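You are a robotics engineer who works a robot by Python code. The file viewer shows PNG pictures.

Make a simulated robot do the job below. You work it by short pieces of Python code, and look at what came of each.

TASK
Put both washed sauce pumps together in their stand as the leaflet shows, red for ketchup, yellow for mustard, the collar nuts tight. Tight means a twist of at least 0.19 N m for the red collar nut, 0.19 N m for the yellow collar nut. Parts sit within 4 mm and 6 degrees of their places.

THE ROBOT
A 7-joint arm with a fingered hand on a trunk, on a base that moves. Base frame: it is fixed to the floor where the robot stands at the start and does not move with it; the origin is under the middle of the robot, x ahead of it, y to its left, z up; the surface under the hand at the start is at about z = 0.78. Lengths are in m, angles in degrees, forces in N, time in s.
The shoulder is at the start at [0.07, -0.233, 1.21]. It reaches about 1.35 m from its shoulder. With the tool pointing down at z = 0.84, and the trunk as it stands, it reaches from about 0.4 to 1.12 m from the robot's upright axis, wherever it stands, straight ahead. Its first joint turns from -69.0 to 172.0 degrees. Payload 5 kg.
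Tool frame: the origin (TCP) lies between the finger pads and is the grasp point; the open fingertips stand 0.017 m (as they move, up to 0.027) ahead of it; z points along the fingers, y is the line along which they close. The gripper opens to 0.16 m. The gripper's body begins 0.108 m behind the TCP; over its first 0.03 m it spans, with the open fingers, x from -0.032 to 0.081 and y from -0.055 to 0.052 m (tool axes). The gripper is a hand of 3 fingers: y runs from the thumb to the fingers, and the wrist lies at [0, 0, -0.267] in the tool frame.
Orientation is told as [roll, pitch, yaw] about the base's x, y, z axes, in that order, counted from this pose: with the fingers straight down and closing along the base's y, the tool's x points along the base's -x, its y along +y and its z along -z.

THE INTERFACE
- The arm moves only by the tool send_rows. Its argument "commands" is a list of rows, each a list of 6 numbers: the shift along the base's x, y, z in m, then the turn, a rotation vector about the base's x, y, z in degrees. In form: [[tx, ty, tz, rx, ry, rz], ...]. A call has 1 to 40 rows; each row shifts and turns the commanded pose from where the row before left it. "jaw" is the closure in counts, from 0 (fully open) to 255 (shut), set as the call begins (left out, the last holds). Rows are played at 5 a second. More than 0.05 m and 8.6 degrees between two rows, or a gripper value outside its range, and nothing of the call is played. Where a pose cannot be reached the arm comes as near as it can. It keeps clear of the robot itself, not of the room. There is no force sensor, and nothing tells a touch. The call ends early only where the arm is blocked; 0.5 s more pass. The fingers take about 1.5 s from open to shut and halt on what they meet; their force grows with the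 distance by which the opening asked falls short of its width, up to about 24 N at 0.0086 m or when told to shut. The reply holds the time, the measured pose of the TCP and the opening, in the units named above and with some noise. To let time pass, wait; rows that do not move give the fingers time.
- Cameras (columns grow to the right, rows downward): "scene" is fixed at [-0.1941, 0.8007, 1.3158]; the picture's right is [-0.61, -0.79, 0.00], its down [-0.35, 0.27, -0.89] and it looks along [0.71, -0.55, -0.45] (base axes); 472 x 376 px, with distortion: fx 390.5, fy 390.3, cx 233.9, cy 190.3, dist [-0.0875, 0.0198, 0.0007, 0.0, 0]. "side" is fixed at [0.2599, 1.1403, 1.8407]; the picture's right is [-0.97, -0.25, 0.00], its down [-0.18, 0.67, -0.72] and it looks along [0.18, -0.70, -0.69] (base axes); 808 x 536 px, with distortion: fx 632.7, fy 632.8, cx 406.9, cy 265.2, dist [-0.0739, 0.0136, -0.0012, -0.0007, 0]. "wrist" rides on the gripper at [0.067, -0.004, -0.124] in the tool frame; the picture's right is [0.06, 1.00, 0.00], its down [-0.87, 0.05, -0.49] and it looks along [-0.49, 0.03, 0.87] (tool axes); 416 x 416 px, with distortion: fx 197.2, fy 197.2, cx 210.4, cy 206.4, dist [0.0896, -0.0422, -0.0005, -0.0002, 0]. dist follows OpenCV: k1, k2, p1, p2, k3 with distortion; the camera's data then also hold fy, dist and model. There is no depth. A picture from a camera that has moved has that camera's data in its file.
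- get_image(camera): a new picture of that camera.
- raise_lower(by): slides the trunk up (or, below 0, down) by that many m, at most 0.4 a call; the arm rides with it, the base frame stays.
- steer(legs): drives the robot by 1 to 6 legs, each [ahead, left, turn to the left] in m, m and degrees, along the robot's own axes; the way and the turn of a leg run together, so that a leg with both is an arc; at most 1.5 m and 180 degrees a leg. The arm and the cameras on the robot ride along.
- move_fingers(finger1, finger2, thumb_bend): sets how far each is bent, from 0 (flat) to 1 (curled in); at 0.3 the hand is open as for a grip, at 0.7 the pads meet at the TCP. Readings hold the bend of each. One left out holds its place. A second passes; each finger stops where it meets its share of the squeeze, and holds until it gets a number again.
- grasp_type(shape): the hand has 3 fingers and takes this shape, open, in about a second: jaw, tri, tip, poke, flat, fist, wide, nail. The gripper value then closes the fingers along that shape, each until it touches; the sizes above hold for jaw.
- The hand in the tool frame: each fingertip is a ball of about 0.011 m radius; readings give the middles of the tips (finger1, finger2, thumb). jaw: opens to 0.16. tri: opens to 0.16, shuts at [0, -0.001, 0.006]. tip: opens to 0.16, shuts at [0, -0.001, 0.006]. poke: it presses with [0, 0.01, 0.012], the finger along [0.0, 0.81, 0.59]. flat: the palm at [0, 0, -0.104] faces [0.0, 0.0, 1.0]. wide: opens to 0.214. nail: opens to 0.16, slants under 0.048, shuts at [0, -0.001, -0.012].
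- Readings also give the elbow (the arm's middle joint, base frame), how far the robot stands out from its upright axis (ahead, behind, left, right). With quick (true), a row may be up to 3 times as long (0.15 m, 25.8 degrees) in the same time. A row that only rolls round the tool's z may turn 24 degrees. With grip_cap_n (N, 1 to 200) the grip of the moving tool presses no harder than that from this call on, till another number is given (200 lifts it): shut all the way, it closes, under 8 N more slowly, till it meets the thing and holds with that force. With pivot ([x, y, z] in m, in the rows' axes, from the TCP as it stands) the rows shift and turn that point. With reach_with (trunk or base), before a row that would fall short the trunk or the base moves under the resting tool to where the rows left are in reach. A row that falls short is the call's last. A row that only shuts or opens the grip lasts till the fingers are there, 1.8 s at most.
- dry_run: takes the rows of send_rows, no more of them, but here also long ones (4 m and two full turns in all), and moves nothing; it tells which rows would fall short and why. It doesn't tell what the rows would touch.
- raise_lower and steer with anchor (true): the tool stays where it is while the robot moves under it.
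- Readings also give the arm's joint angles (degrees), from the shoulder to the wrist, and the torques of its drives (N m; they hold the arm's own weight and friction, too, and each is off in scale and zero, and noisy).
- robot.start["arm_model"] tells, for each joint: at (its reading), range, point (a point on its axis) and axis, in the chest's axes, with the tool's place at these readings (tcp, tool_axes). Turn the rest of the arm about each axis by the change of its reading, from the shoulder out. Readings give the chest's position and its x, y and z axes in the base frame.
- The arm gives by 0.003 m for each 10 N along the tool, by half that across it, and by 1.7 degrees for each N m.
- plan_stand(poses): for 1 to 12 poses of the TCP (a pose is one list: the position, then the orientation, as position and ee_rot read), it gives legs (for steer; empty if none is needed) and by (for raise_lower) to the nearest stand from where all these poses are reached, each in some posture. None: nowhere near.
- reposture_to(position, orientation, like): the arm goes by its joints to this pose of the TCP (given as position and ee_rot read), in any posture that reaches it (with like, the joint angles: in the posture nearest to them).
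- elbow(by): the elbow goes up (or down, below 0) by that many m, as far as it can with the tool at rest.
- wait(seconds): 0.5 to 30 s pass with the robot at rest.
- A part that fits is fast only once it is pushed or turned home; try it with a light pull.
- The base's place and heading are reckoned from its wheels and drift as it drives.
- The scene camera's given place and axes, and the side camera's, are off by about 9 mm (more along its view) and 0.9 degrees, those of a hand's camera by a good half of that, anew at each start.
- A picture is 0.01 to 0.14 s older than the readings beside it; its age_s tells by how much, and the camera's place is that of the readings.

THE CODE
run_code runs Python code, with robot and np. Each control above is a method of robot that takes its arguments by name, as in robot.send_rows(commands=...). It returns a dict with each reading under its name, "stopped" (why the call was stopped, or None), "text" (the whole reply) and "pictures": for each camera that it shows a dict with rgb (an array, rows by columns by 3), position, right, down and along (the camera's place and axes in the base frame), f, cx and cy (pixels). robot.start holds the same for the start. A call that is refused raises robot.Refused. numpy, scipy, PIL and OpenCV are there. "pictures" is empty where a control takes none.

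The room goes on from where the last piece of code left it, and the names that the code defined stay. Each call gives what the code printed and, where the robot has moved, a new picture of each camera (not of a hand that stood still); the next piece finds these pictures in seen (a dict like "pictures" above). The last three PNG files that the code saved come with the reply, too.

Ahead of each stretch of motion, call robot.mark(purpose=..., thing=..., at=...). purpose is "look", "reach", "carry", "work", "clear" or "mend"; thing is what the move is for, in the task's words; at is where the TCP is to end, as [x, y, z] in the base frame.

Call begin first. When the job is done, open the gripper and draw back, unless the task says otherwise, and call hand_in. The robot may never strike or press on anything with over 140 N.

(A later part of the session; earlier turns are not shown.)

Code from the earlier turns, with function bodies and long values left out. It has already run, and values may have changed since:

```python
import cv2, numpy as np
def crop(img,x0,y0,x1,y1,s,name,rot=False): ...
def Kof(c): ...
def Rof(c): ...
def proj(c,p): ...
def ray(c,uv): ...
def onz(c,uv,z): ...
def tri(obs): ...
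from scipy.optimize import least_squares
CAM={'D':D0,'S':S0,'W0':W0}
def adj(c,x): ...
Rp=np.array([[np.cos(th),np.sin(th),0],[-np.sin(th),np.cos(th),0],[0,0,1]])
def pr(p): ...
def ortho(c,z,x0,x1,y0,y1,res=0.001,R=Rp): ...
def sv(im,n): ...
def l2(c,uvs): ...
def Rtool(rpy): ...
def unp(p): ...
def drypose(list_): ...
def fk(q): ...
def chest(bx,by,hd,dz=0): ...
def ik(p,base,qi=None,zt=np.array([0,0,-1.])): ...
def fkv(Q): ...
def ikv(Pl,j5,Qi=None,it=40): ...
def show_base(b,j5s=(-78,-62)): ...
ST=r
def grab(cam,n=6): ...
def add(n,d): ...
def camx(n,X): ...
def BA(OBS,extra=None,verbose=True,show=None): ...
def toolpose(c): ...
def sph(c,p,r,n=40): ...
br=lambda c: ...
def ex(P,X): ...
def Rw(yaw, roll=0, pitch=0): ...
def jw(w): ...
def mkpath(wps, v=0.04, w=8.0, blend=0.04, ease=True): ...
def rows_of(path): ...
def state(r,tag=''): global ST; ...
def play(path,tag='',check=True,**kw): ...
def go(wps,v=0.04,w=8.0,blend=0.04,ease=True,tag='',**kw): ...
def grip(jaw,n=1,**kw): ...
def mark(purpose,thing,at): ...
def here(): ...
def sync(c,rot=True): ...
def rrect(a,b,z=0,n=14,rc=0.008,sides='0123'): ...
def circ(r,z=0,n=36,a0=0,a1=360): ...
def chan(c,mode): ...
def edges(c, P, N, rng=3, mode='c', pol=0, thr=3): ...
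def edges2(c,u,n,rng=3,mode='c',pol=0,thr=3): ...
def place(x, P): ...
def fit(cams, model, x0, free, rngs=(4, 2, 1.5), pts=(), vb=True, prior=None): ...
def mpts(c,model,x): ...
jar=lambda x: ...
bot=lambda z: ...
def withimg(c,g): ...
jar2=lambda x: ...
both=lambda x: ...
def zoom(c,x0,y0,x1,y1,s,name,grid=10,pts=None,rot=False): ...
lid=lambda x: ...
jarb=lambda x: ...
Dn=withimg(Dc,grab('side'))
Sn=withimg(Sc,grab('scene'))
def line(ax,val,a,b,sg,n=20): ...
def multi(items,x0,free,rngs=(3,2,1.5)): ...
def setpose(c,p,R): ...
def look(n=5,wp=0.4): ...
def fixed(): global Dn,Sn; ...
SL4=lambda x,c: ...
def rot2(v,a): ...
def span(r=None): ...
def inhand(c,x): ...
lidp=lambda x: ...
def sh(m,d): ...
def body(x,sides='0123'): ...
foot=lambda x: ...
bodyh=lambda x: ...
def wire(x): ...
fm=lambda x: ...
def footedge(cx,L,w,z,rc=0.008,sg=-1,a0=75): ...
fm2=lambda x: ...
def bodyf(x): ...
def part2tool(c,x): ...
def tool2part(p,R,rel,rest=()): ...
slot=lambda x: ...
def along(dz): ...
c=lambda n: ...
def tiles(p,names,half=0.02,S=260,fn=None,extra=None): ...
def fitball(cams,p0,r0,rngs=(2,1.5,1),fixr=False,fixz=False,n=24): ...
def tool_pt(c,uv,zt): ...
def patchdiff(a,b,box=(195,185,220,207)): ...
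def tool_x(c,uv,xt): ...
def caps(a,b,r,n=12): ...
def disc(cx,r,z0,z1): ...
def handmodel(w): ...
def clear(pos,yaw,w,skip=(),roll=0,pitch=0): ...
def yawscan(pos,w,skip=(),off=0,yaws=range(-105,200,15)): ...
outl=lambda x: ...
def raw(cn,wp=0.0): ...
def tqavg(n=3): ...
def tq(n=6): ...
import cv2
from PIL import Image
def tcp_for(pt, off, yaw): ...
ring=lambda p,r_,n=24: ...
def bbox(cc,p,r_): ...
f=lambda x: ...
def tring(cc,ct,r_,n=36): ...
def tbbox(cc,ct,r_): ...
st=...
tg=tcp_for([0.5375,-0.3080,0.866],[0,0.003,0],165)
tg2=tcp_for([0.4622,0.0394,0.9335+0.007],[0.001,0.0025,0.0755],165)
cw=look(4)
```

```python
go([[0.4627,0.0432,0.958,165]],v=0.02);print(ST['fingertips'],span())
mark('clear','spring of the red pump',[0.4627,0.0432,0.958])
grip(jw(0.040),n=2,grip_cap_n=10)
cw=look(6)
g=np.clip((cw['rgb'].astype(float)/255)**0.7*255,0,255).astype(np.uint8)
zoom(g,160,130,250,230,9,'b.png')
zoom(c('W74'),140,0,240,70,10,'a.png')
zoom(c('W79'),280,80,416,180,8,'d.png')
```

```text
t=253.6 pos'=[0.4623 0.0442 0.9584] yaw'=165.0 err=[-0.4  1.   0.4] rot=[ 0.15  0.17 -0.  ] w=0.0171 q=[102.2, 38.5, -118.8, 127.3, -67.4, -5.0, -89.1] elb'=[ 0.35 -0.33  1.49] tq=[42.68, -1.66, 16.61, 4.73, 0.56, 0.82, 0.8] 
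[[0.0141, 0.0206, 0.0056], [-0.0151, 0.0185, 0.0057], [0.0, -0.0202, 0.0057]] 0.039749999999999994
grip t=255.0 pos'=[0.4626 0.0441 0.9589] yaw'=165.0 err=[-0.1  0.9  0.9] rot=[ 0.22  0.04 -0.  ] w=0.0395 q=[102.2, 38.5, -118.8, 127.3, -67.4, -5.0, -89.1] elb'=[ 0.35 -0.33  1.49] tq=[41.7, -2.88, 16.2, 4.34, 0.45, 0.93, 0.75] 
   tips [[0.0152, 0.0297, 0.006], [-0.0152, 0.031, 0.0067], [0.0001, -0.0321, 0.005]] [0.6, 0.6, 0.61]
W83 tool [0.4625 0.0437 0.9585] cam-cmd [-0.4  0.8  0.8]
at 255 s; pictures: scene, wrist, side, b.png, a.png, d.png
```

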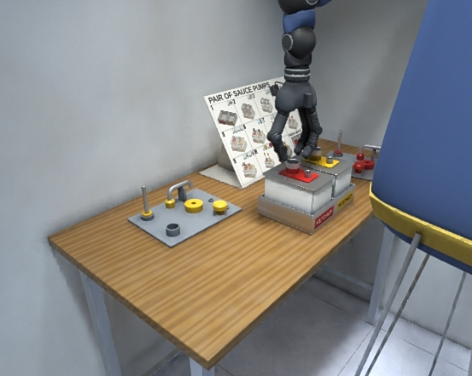

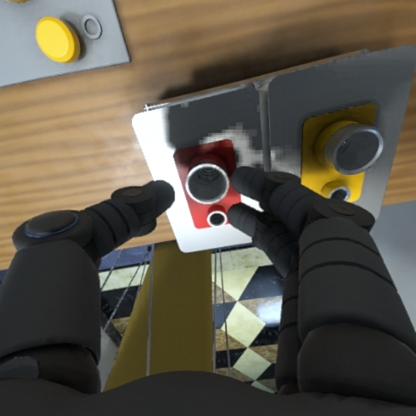

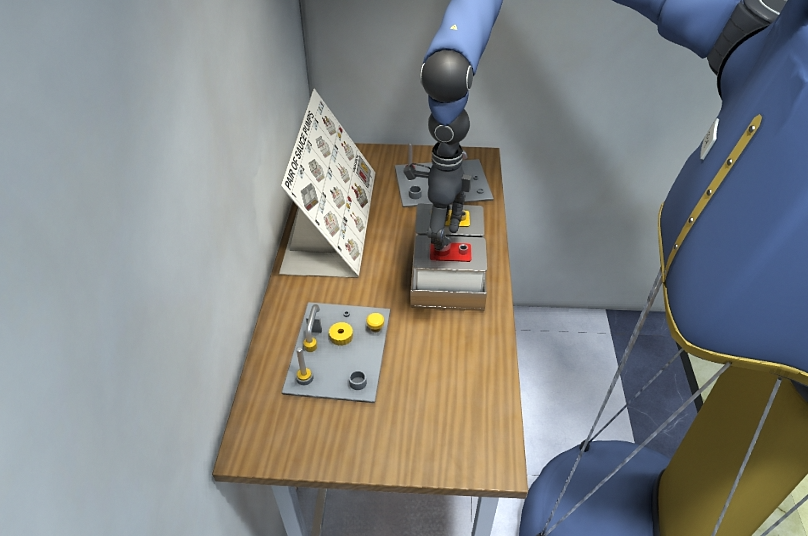

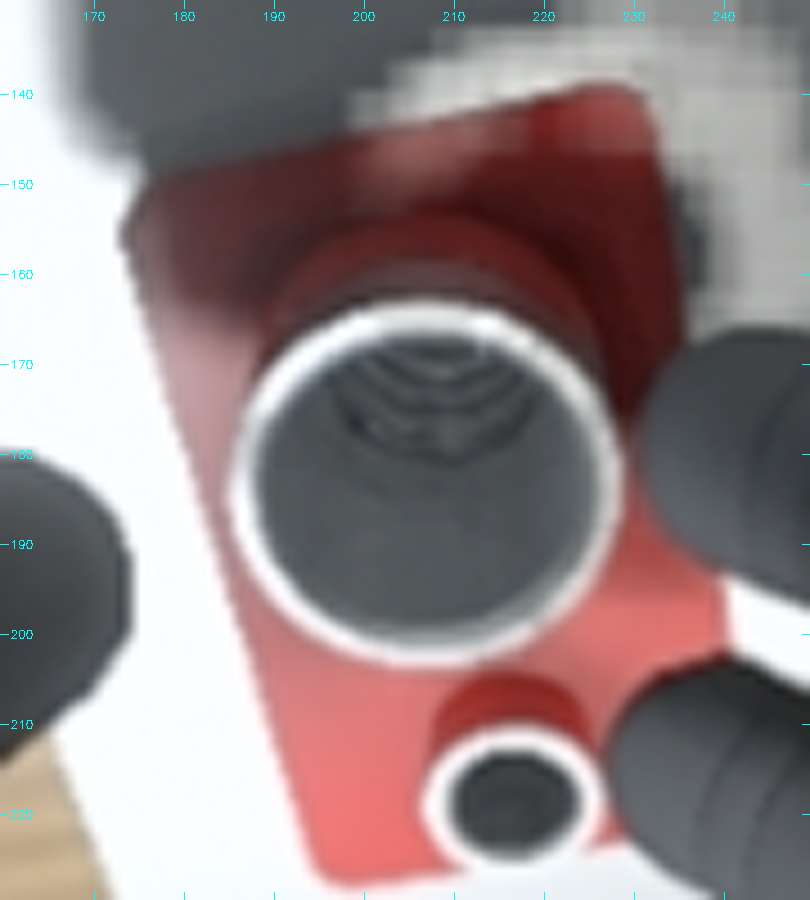

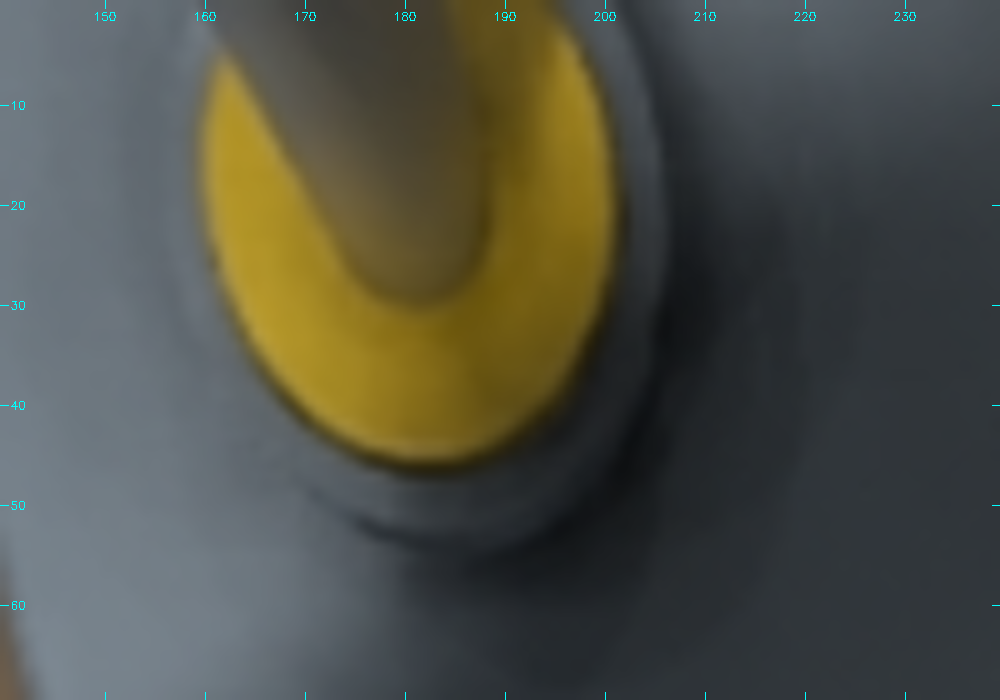

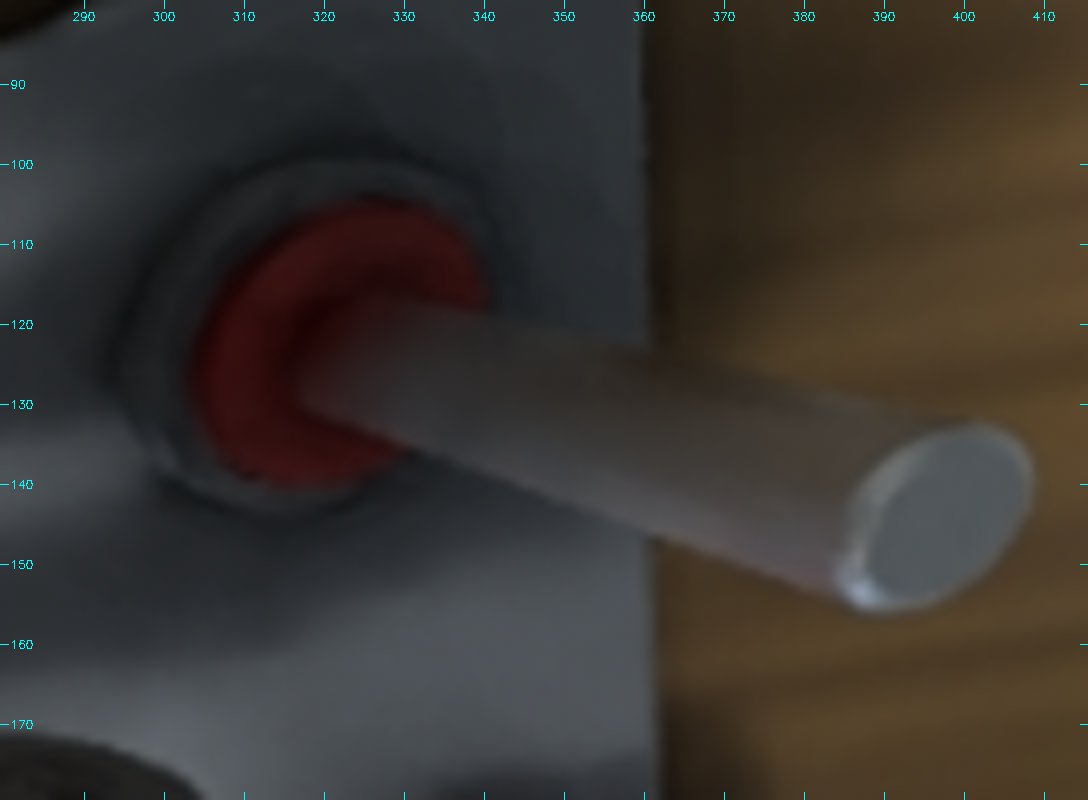

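```python
def crop(cc,p,h=40,s=6,pts=None,gam=0.6):
    u=proj(cc,unp(np.array(p))[None])[0];x0=int(np.clip(u[0]-h,0,cc['rgb'].shape[1]-2*h));y0=int(np.clip(u[1]-h,0,cc['rgb'].shape[0]-2*h))
    g=np.clip((cc['rgb'].astype(float)/255)**gam*255,0,255).astype(np.uint8)
    zoom(g,x0,y0,x0+2*h,y0+2*h,s,'/tmp/_c.png',pts=pts);return np.array(Image.open('/tmp/_c.png').convert('RGB'))
def mos(ims,name,n=3):
    while len(ims)%n: ims.append(np.zeros_like(ims[0]))
    Image.fromarray(np.vstack([np.hstack(ims[i:i+n]) for i in range(0,len(ims),n)])).save(name)
def pist(x): return [(*circ(x[6],0,30),'c',0)]
ims=[]
for k in ('W68','W69','W70','W79','W80'):
    cc=c(k);ims.append(crop(cc,[0.557,-0.415,0.80],pts=np.vstack([proj(cc,ring([0.557,-0.415,0.802],0.014,20)),proj(cc,ring([0.557,-0.415,0.883],0.005,10))])))
mos(ims,'a.png')
ims=[]
for k in ('W73','W74','W75'):
    cc=c(k);ims.append(crop(cc,[0.733,0.3128,0.80],pts=np.vstack([proj(cc,ring([0.733,0.3128,0.802],0.014,20)),proj(cc,ring([0.733,0.3128,0.883],0.005,10))])))
fixed()
for cc in (Dn,Sn): ims.append(crop(cc,[0.733,0.3128,0.83],h=20,s=12,pts=np.vstack([proj(cc,ring([0.733,0.3128,0.802],0.014,10)),proj(cc,ring([0.733,0.3128,0.883],0.005,6))])))
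mos(ims,'b.png')
```

```text
at 255 s; pictures: a.png, _c.png, b.png
```

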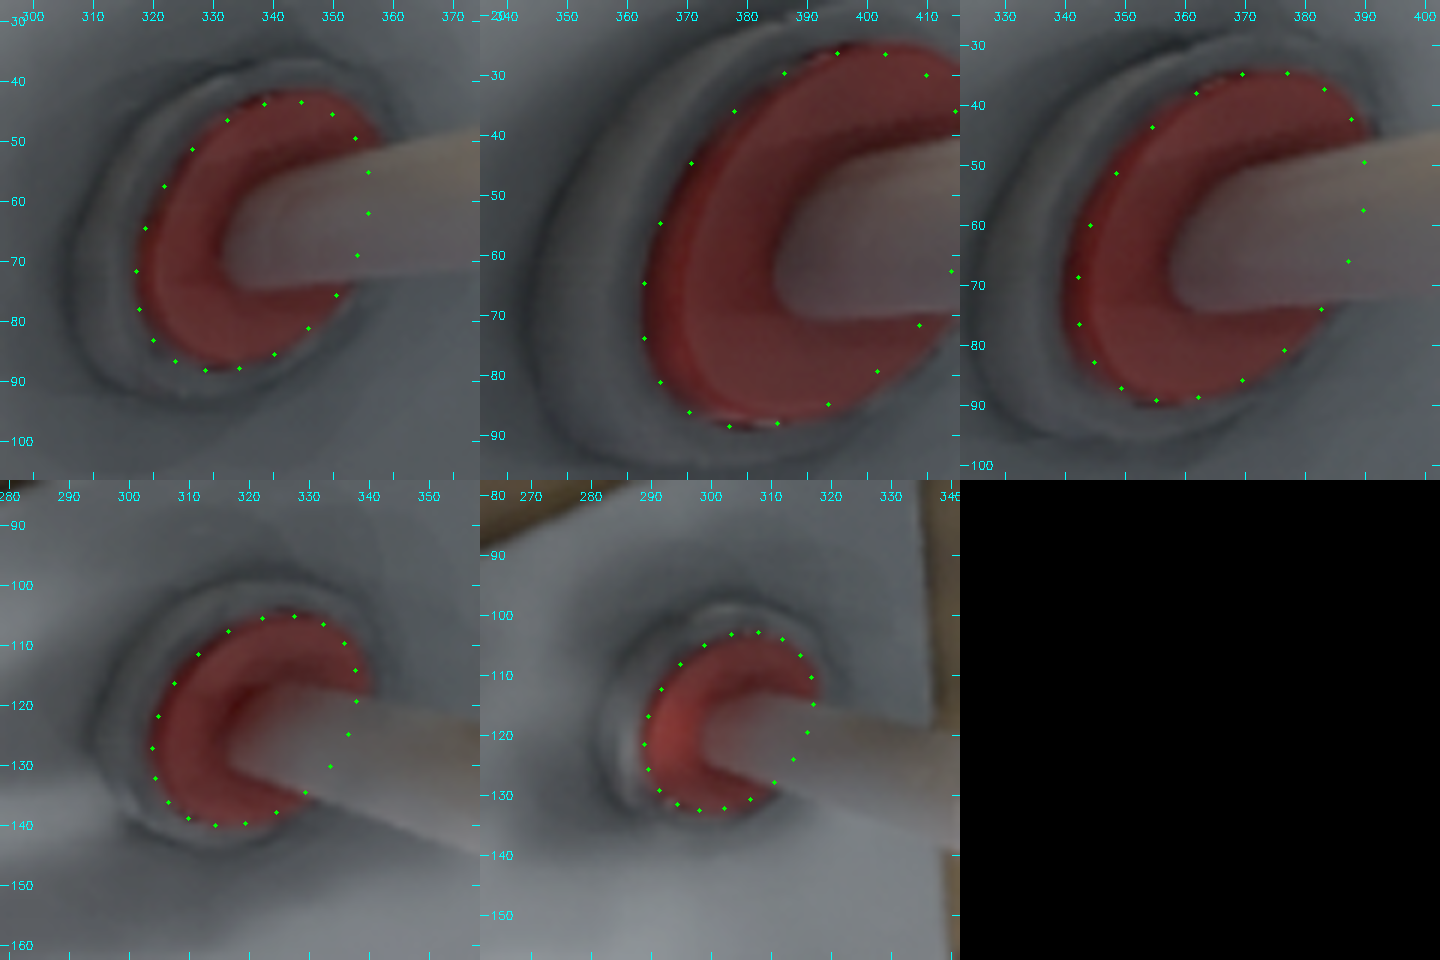

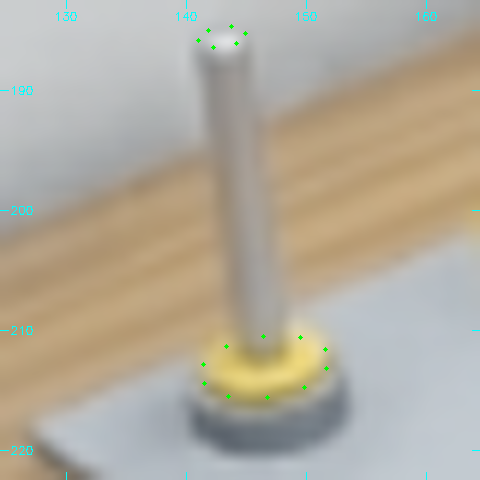

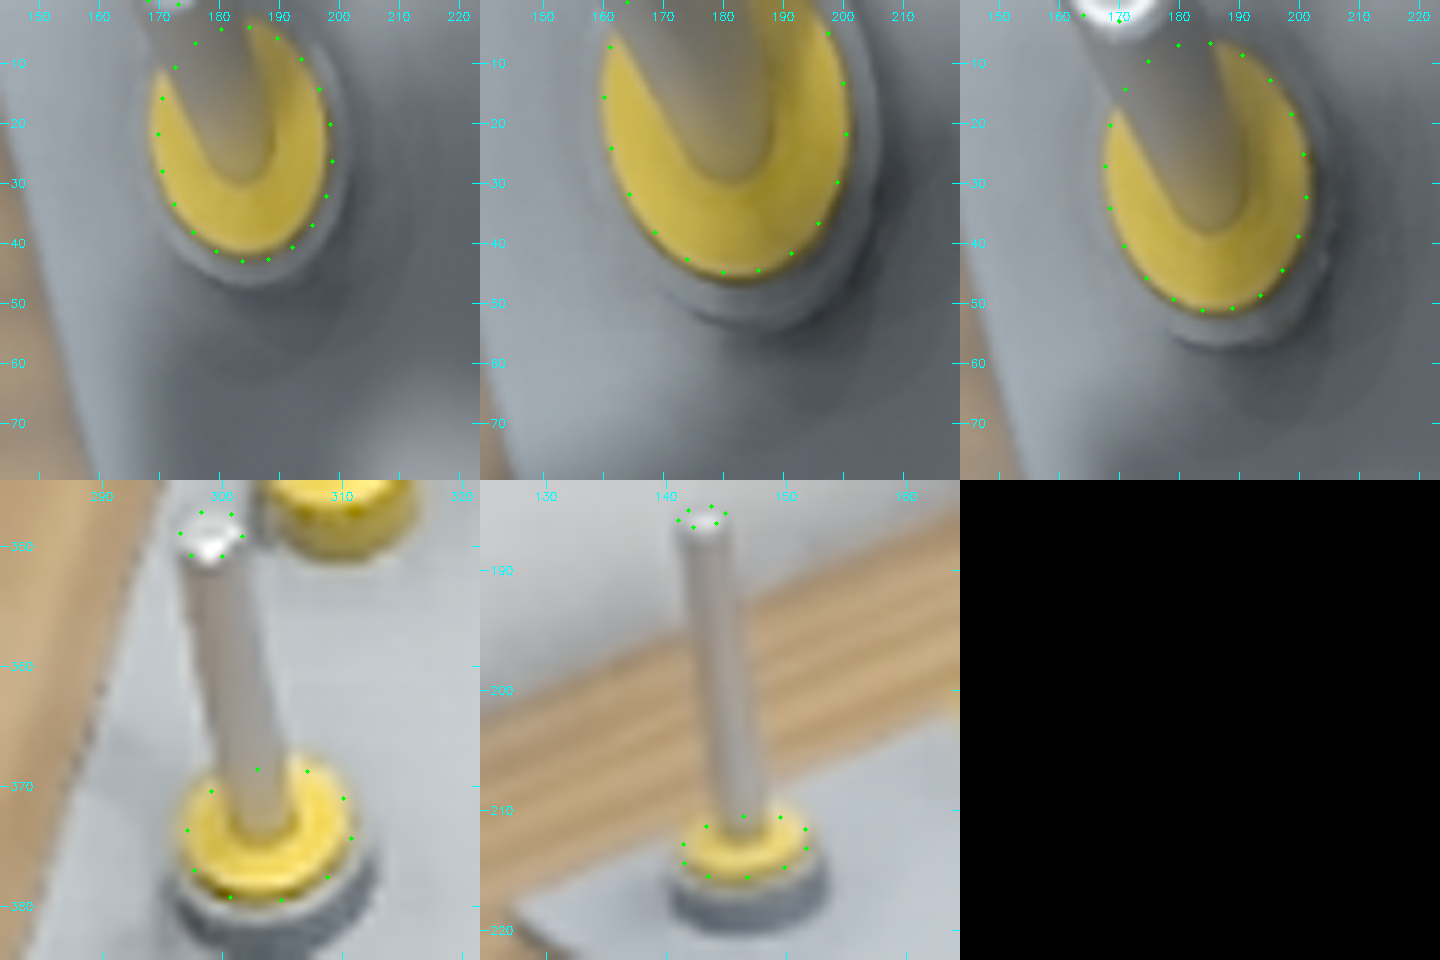

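```python
RO=np.array([0.0076,-0.0005,0])
tg=tcp_for([0.733,0.3128,0.877],RO,165);print(tg,clear(tg,165,0.032,('yrod',)))
mark('reach','piston of the yellow pump',tg)
go([[0.475,0.06,0.975,165],[0.69,0.28,0.965,165],[tg[0],tg[1],0.925,165],[tg[0],tg[1],0.877,165]],v=0.045,blend=0.04,jaw=jw(0.032),grip_cap_n=20)
cw=look(8)
zoom(cw,150,120,260,230,9,'b.png',pts=np.vstack([proj(cw,ring([0.733,0.3128,0.883],0.0055,12)),proj(cw,ring([0.733,0.3128,0.804],0.0142,24))]))
```

```text
[0.72552955 0.31428406 0.877     ] (0.048, 'yspout')
 t=257.9 pos'=[0.7258 0.3119 0.8783] yaw'=165.0 err=[ 0.3 -2.4  1.3] rot=[ 0.12  0.07 -0.  ] w=0.0319 q=[92.5, 2.4, -116.1, 79.0, -64.8, 7.1, -96.8] elb'=[ 0.51 -0.02  1.42] tq=[55.33, 1.61, 17.83, 1.37, 0.53, 0.88, 0.84] 
W84 tool [0.7254 0.3133 0.8778] cam-cmd [-0.8 -1.   1.5]
at 258 s; pictures: scene, wrist, side, b.png
```

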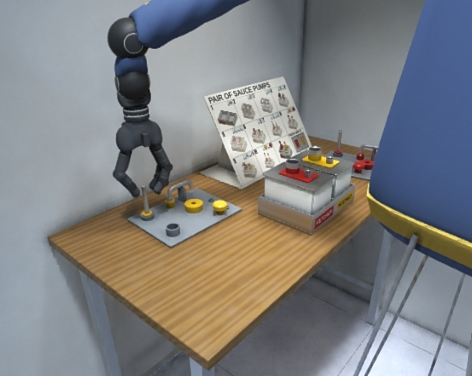

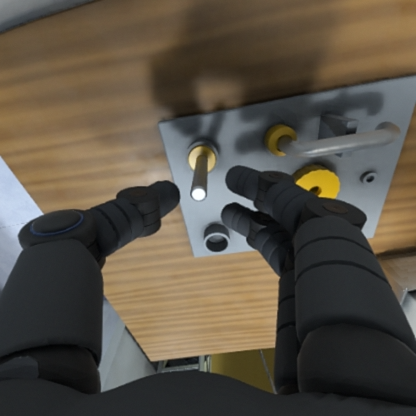

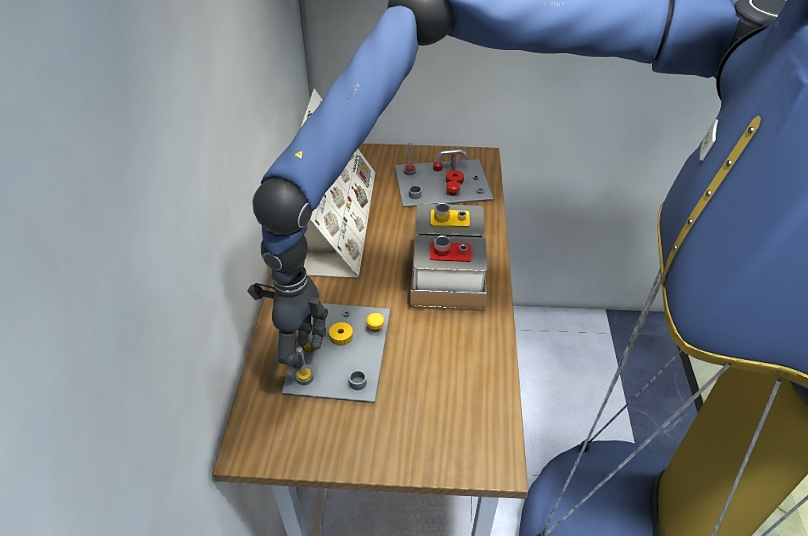

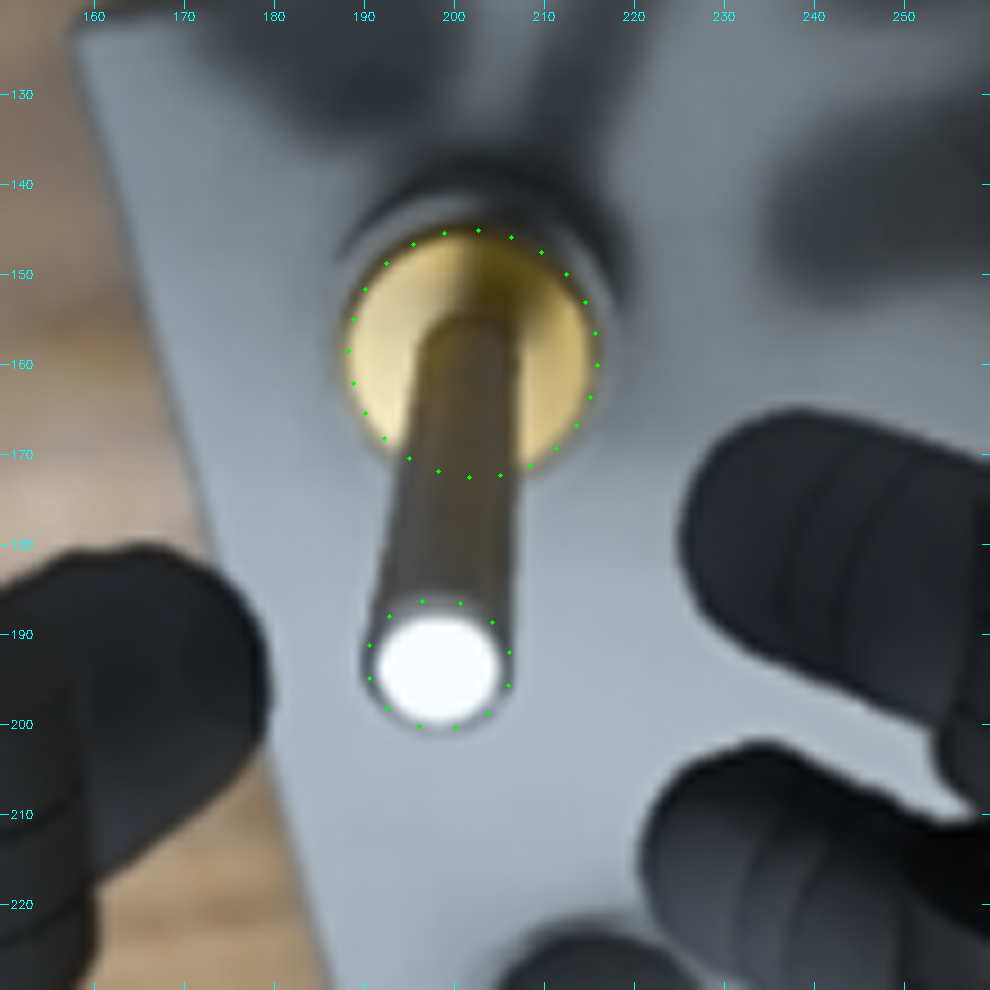

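```python
grip(255,n=2,grip_cap_n=8);print(span())
mark('carry','piston of the yellow pump',[0.458,-0.074,0.987])
go([[tg[0],tg[1]-0.0005,0.903,165]],v=0.015);print(ST['fingertips'],span())
cw=look(8);fixed()
zoom(cw,150,120,260,230,9,'b.png',pts=np.vstack([tring(cw,[0.0075,-0.0015,-0.0052],0.0055,12),tring(cw,[0.0075,-0.0015,0.0738],0.0142,24)]))
```

```text
grip t=259.9 pos'=[0.7255 0.312  0.8781] yaw'=165.0 err=[-0.1 -2.3  1.1] rot=[ 0.12  0.07 -0.  ] w=0.0025 q=[92.5, 2.4, -116.1, 79.1, -64.7, 7.0, -96.7] elb'=[ 0.51 -0.02  1.42] tq=[54.64, 0.75, 17.2, 0.82, 0.52, 1.03, 0.79] 
   tips [[0.015, 0.0123, 0.0069], [-0.016, 0.0061, 0.0039], [0.0001, -0.013, 0.0036]] [0.69, 0.72, 0.69]
0.022199999999999998
 t=261.0 pos'=[0.7249 0.3129 0.9048] yaw'=165.0 err=[-0.6 -0.9  1.8] rot=[ 0.22  0.04 -0.  ] w=0.0011 q=[94.1, 2.8, -115.1, 80.4, -65.9, 7.9, -96.2] elb'=[ 0.51 -0.02  1.43] tq=[54.48, 1.31, 18.06, 0.24, 0.42, 0.98, 0.73] 
[[0.015, 0.0123, 0.0069], [-0.016, 0.0061, 0.0039], [0.0001, -0.013, 0.0036]] 0.022199999999999998
W85 tool [0.725  0.3135 0.9038] cam-cmd [-1.1  0.1  0.8]
at 261 s; pictures: scene, wrist, side, b.png
```

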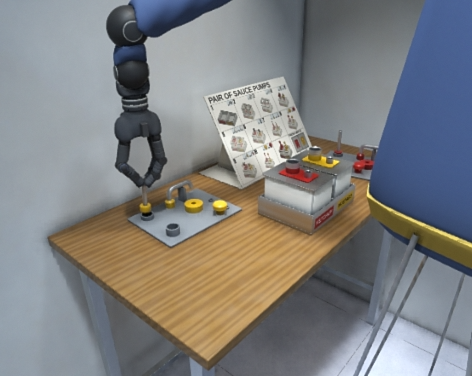

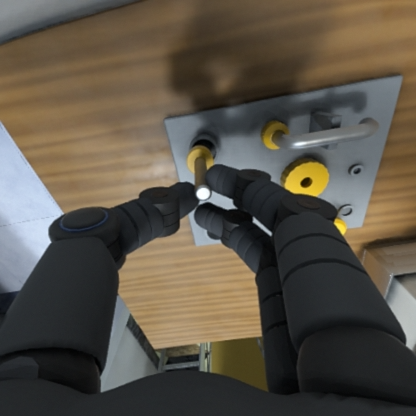

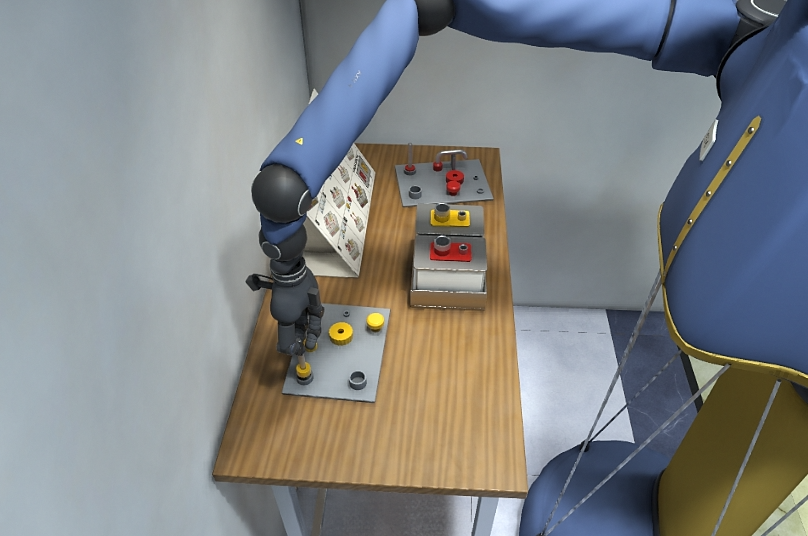

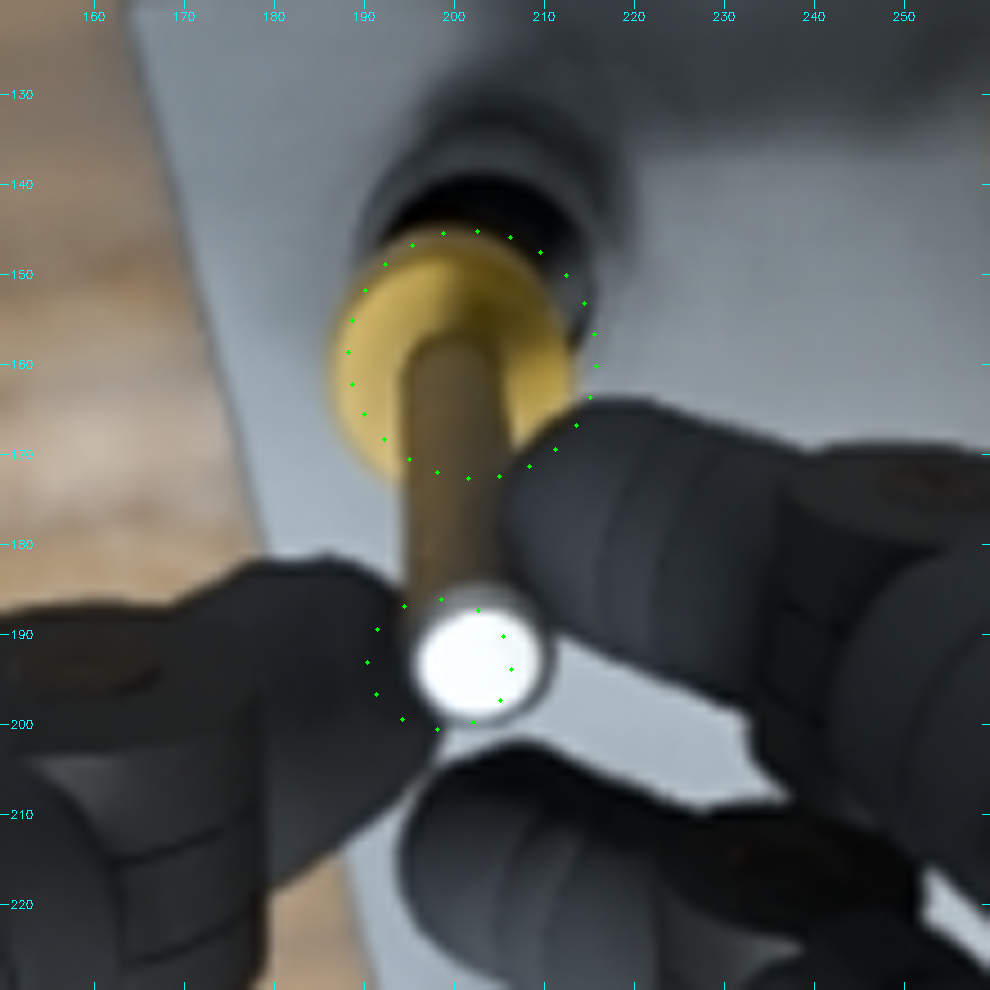

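```python
def tring3(cc,ct,ax,r_,n=36):
    p,R=cc['tool'];ax=np.array(ax)/np.linalg.norm(ax);e1=np.cross([0,1,0],ax);e1/=np.linalg.norm(e1);e2=np.cross(ax,e1)
    t=np.linspace(0,2*np.pi,n,endpoint=False)
    return proj(cc,p+(np.array(ct)+r_*(np.outer(np.cos(t),e1)+np.outer(np.sin(t),e2)))@R.T)
def upright(ax,yaw):
    ax=np.array(ax)/np.linalg.norm(ax)
    return least_squares(lambda x:(Rw(yaw,x[0],x[1])@ax)[:2],[0,0]).x
def pose_for(pt,off,ax,yaw):
    ro,pi=upright(ax,yaw);R=Rp@Rw(yaw,ro,pi)
    return np.r_[np.array(pt)-R@np.array(off),yaw,ro,pi]
def pistfit(cc,top_uv,base_uv,zt=-0.0052,L=0.079):
    a=tool_pt(cc,top_uv,zt);b=tool_pt(cc,base_uv,zt+L);ax=(b-a)/np.linalg.norm(b-a)
    print('top',(a*1000).round(1),'headtop',(b*1000).round(1),'tilt',np.degrees(ax[:2]).round(1));return a,b,ax
a,b,ax=pistfit(cw,(202.7,193.1),(199.7,161.3))
HB=b+ax*0.014
P=pose_for([0.4652,-0.0761,0.934+0.006],HB,ax,165);print(P)
go([[0.715,0.30,0.96,165,P[4]*0.3,P[5]*0.3],[0.56,0.12,1.055,165,P[4],P[5]],[P[0],P[1]+0.02,1.048,165,P[4],P[5]],P],v=0.04,blend=0.05);print(ST['fingertips'],span())
cw=look(8);fixed()
zoom(cw,160,125,245,210,12,'b.png',pts=np.vstack([tring3(cw,a,ax,0.0055,12),tring3(cw,b,ax,0.0142,24),tring3(cw,HB,ax,0.0142,24),proj(cw,ring([0.4652,-0.0761,0.934],0.018,36))]))
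```

```text
top [ 8.   1.5 -5.2] headtop [ 5.4 -3.9 73.8] tilt [-1.8 -3.8]
[  0.45797167  -0.07301744   1.02768314 165.           3.85329405   1.81589412]
 t=264.7 pos'=[ 0.4596 -0.0735  1.0266] yaw'=165.0 err=[ 1.6 -0.5 -1.1] rot=[0.27 0.05 0.11] w=0.001 q=[114.4, 47.8, -125.1, 128.9, -70.8, 0.1, -98.0] elb'=[ 0.26 -0.39  1.55] tq=[38.23, -8.46, 16.31, 2.14, 0.14, 0.83, 0.82] 
[[0.015, 0.0123, 0.0069], [-0.016, 0.0061, 0.0039], [0.0001, -0.013, 0.0036]] 0.022199999999999998
W86 tool [ 0.4584 -0.0733  1.0275] cam-cmd [-0.4 -0.5  0.6]
at 265 s; pictures: scene, wrist, side, b.png
```

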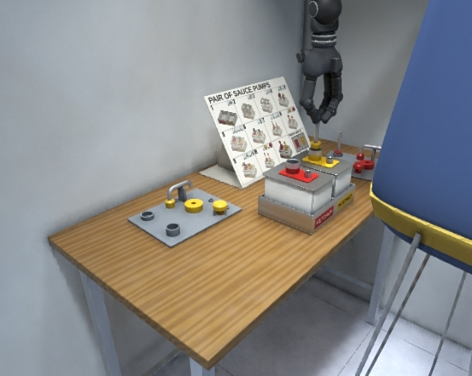

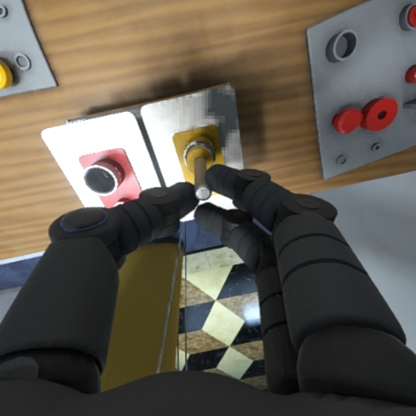

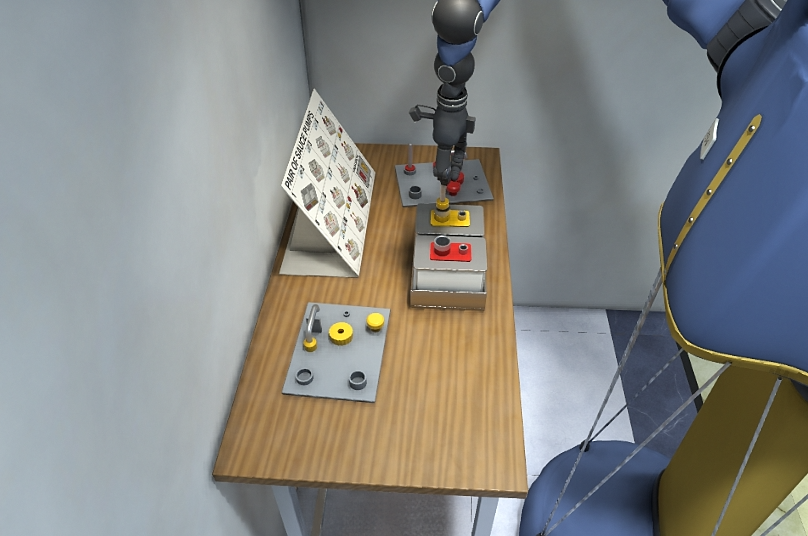

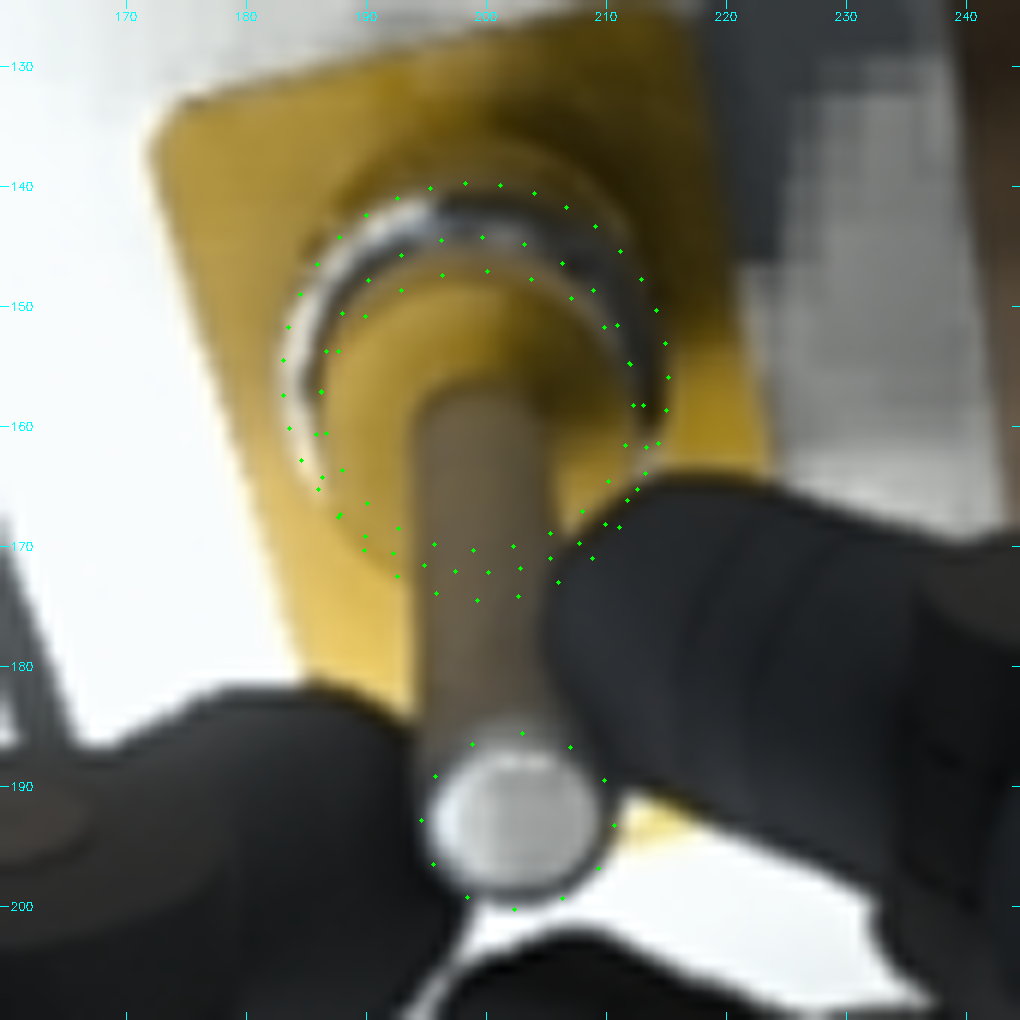

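```python
def wring(cc,cw_,ct,ax,r_,n=12):
    p,R=cw_['tool'];ax=np.array(ax)/np.linalg.norm(ax);e1=np.cross([0,1,0],ax);e1/=np.linalg.norm(e1);e2=np.cross(ax,e1)
    t=np.linspace(0,2*np.pi,n,endpoint=False)
    return proj(cc,p+(np.array(ct)+r_*(np.outer(np.cos(t),e1)+np.outer(np.sin(t),e2)))@R.T)
ims=[crop(cc,[0.4652,-0.0761,0.95],h=20,s=16,gam=0.8,pts=np.vstack([wring(cc,cw,b,ax,0.0142),wring(cc,cw,HB,ax,0.0142),wring(cc,cw,(a+b)/2,ax,0.0055,6),proj(cc,ring([0.4652,-0.0761,0.934],0.018,12))])) for cc in (Dn,Sn)]
ims+=[crop(cc,[0.4652,-0.0761,0.95],h=20,s=16,gam=0.8) for cc in (Dn,Sn)]
mos(ims,'a.png',2)
import os;os.remove('/tmp/_c.png')
```

```text
at 265 s; pictures: a.png
```

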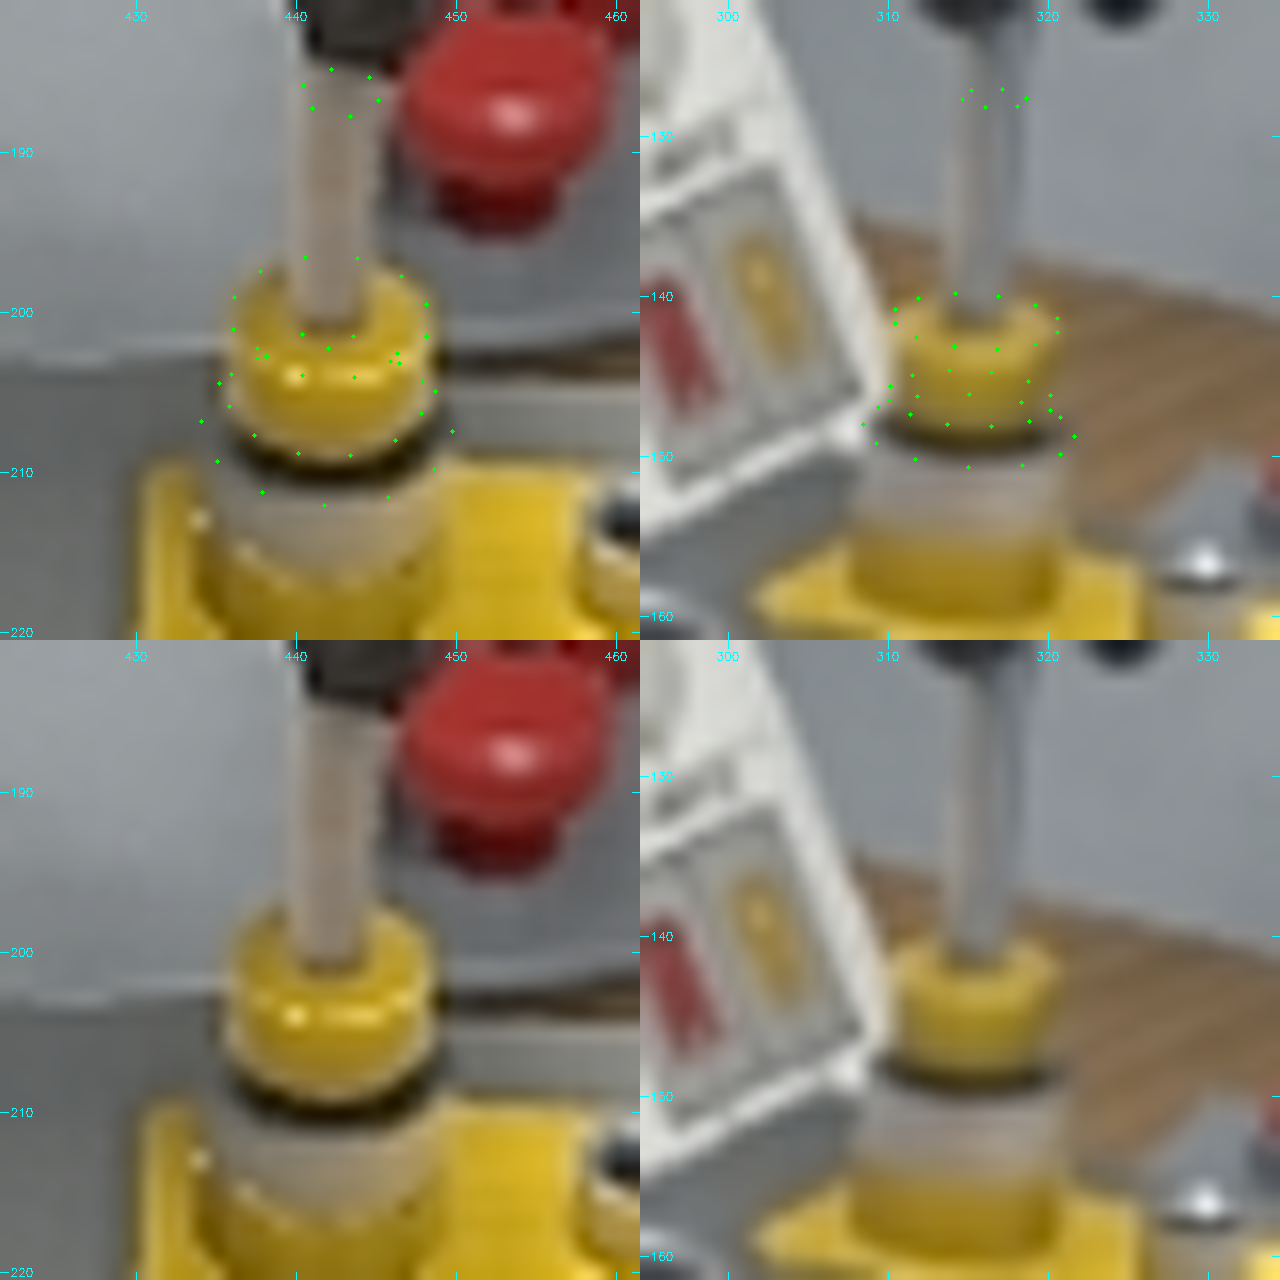

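```python
Q=P.copy();Q[2]-=0.019;Q[0]-=0.0003
go([Q],v=0.005);print(ST['fingertips'],span())
cw=look(6)
zoom(cw,160,125,245,210,12,'b.png',pts=np.vstack([tring3(cw,a,ax,0.0055,12),tring3(cw,b,ax,0.0142,24),proj(cw,ring([0.4652,-0.0761,0.934],0.018,36))]))
```

```text
t=266.1 pos'=[ 0.4587 -0.0736  1.008 ] yaw'=165.0 err=[ 1.  -0.6 -0.7] rot=[0.18 0.07 0.2 ] w=0.001 q=[112.5, 47.6, -125.5, 128.4, -70.0, -1.8, -98.2] elb'=[ 0.27 -0.38  1.54] tq=[38.98, -7.41, 16.35, 3.07, 0.27, 0.79, 0.84] 
[[0.015, 0.0123, 0.0069], [-0.016, 0.0061, 0.0039], [0.0001, -0.013, 0.0036]] 0.022199999999999998
W87 tool [ 0.4581 -0.0729  1.0084] cam-cmd [ 0.3  0.8 -0.4]
at 266 s; pictures: scene, wrist, side, b.png
```

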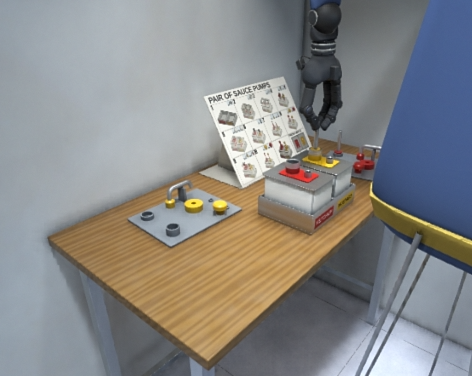

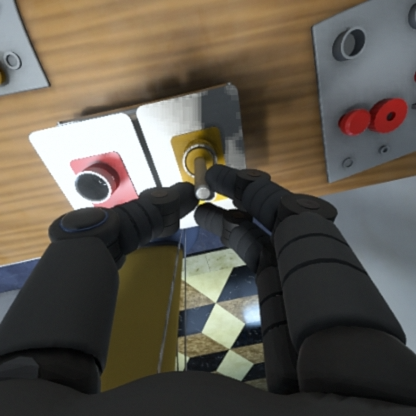

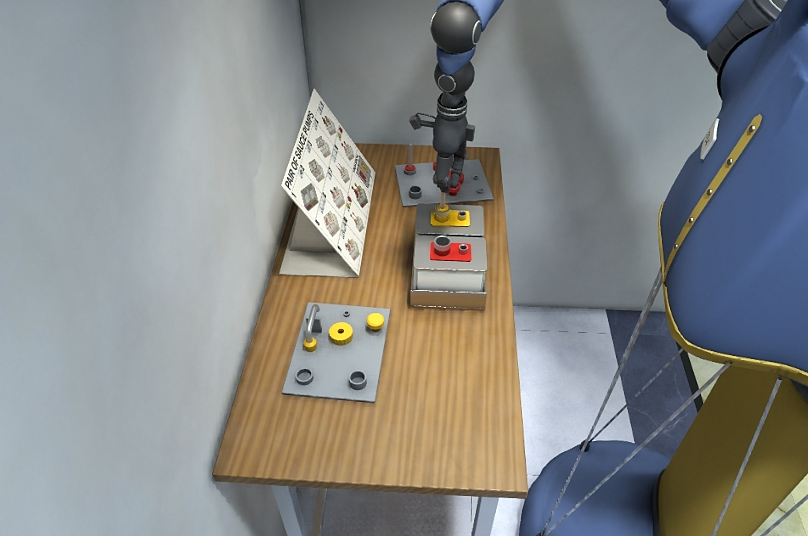

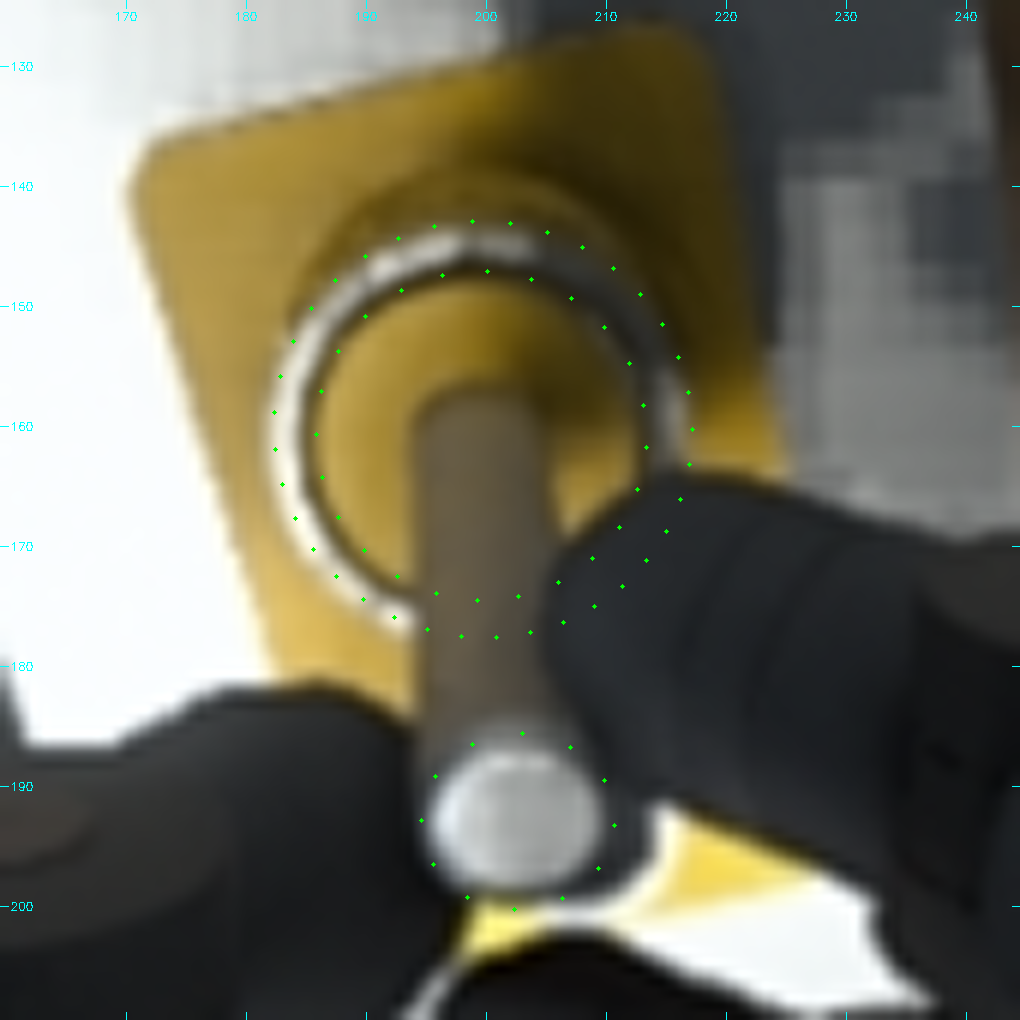

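```python
Q[2]-=0.021
go([Q],v=0.010);print(ST['fingertips'],span())
cw0=look(4)
mark('clear','piston of the yellow pump',[Q[0],Q[1],1.03])
grip(jw(0.032),n=2,grip_cap_n=10)
cw=look(6);fixed()
zoom(cw,160,125,245,225,10,'b.png',pts=np.vstack([tring3(cw,a,ax,0.0055,12),tring3(cw,b,ax,0.0142,24),proj(cw,ring([0.4652,-0.0761,0.934],0.018,36))]))
mos([crop(cc,[0.4652,-0.0761,0.96],h=25,s=12,gam=0.8) for cc in (Dn,Sn)],'a.png',2);os.remove('/tmp/_c.png')
```

```text
t=267.4 pos'=[ 0.4579 -0.0722  0.9886] yaw'=165.0 err=[0.3 0.9 0.9] rot=[0.18 0.07 0.2 ] w=0.0011 q=[110.5, 47.2, -126.5, 127.6, -68.5, -4.0, -98.7] elb'=[ 0.27 -0.38  1.53] tq=[37.6, -7.0, 15.9, 3.58, 0.38, 0.77, 0.84] 
[[0.015, 0.0123, 0.0069], [-0.016, 0.0061, 0.0039], [0.0001, -0.013, 0.0036]] 0.022199999999999998
W88 tool [ 0.4579 -0.0728  0.9882] cam-cmd [ 0.5 -0.1  0.9]
grip t=268.8 pos'=[ 0.4577 -0.0719  0.9881] yaw'=165.0 err=[0.  1.1 0.4] rot=[0.27 0.05 0.11] w=0.0322 q=[110.5, 47.2, -126.5, 127.7, -68.5, -4.0, -98.6] elb'=[ 0.27 -0.38  1.53] tq=[38.62, -6.9, 16.31, 3.34, 0.25, 0.87, 0.8] 
   tips [[0.0148, 0.0271, 0.0062], [-0.0153, 0.0262, 0.0059], [-0.0004, -0.0283, 0.0047]] [0.62, 0.62, 0.62]
W89 tool [ 0.4577 -0.0726  0.9879] cam-cmd [0.2 0.2 0.4]
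at 269 s; pictures: scene, wrist, side, b.png, a.png
```

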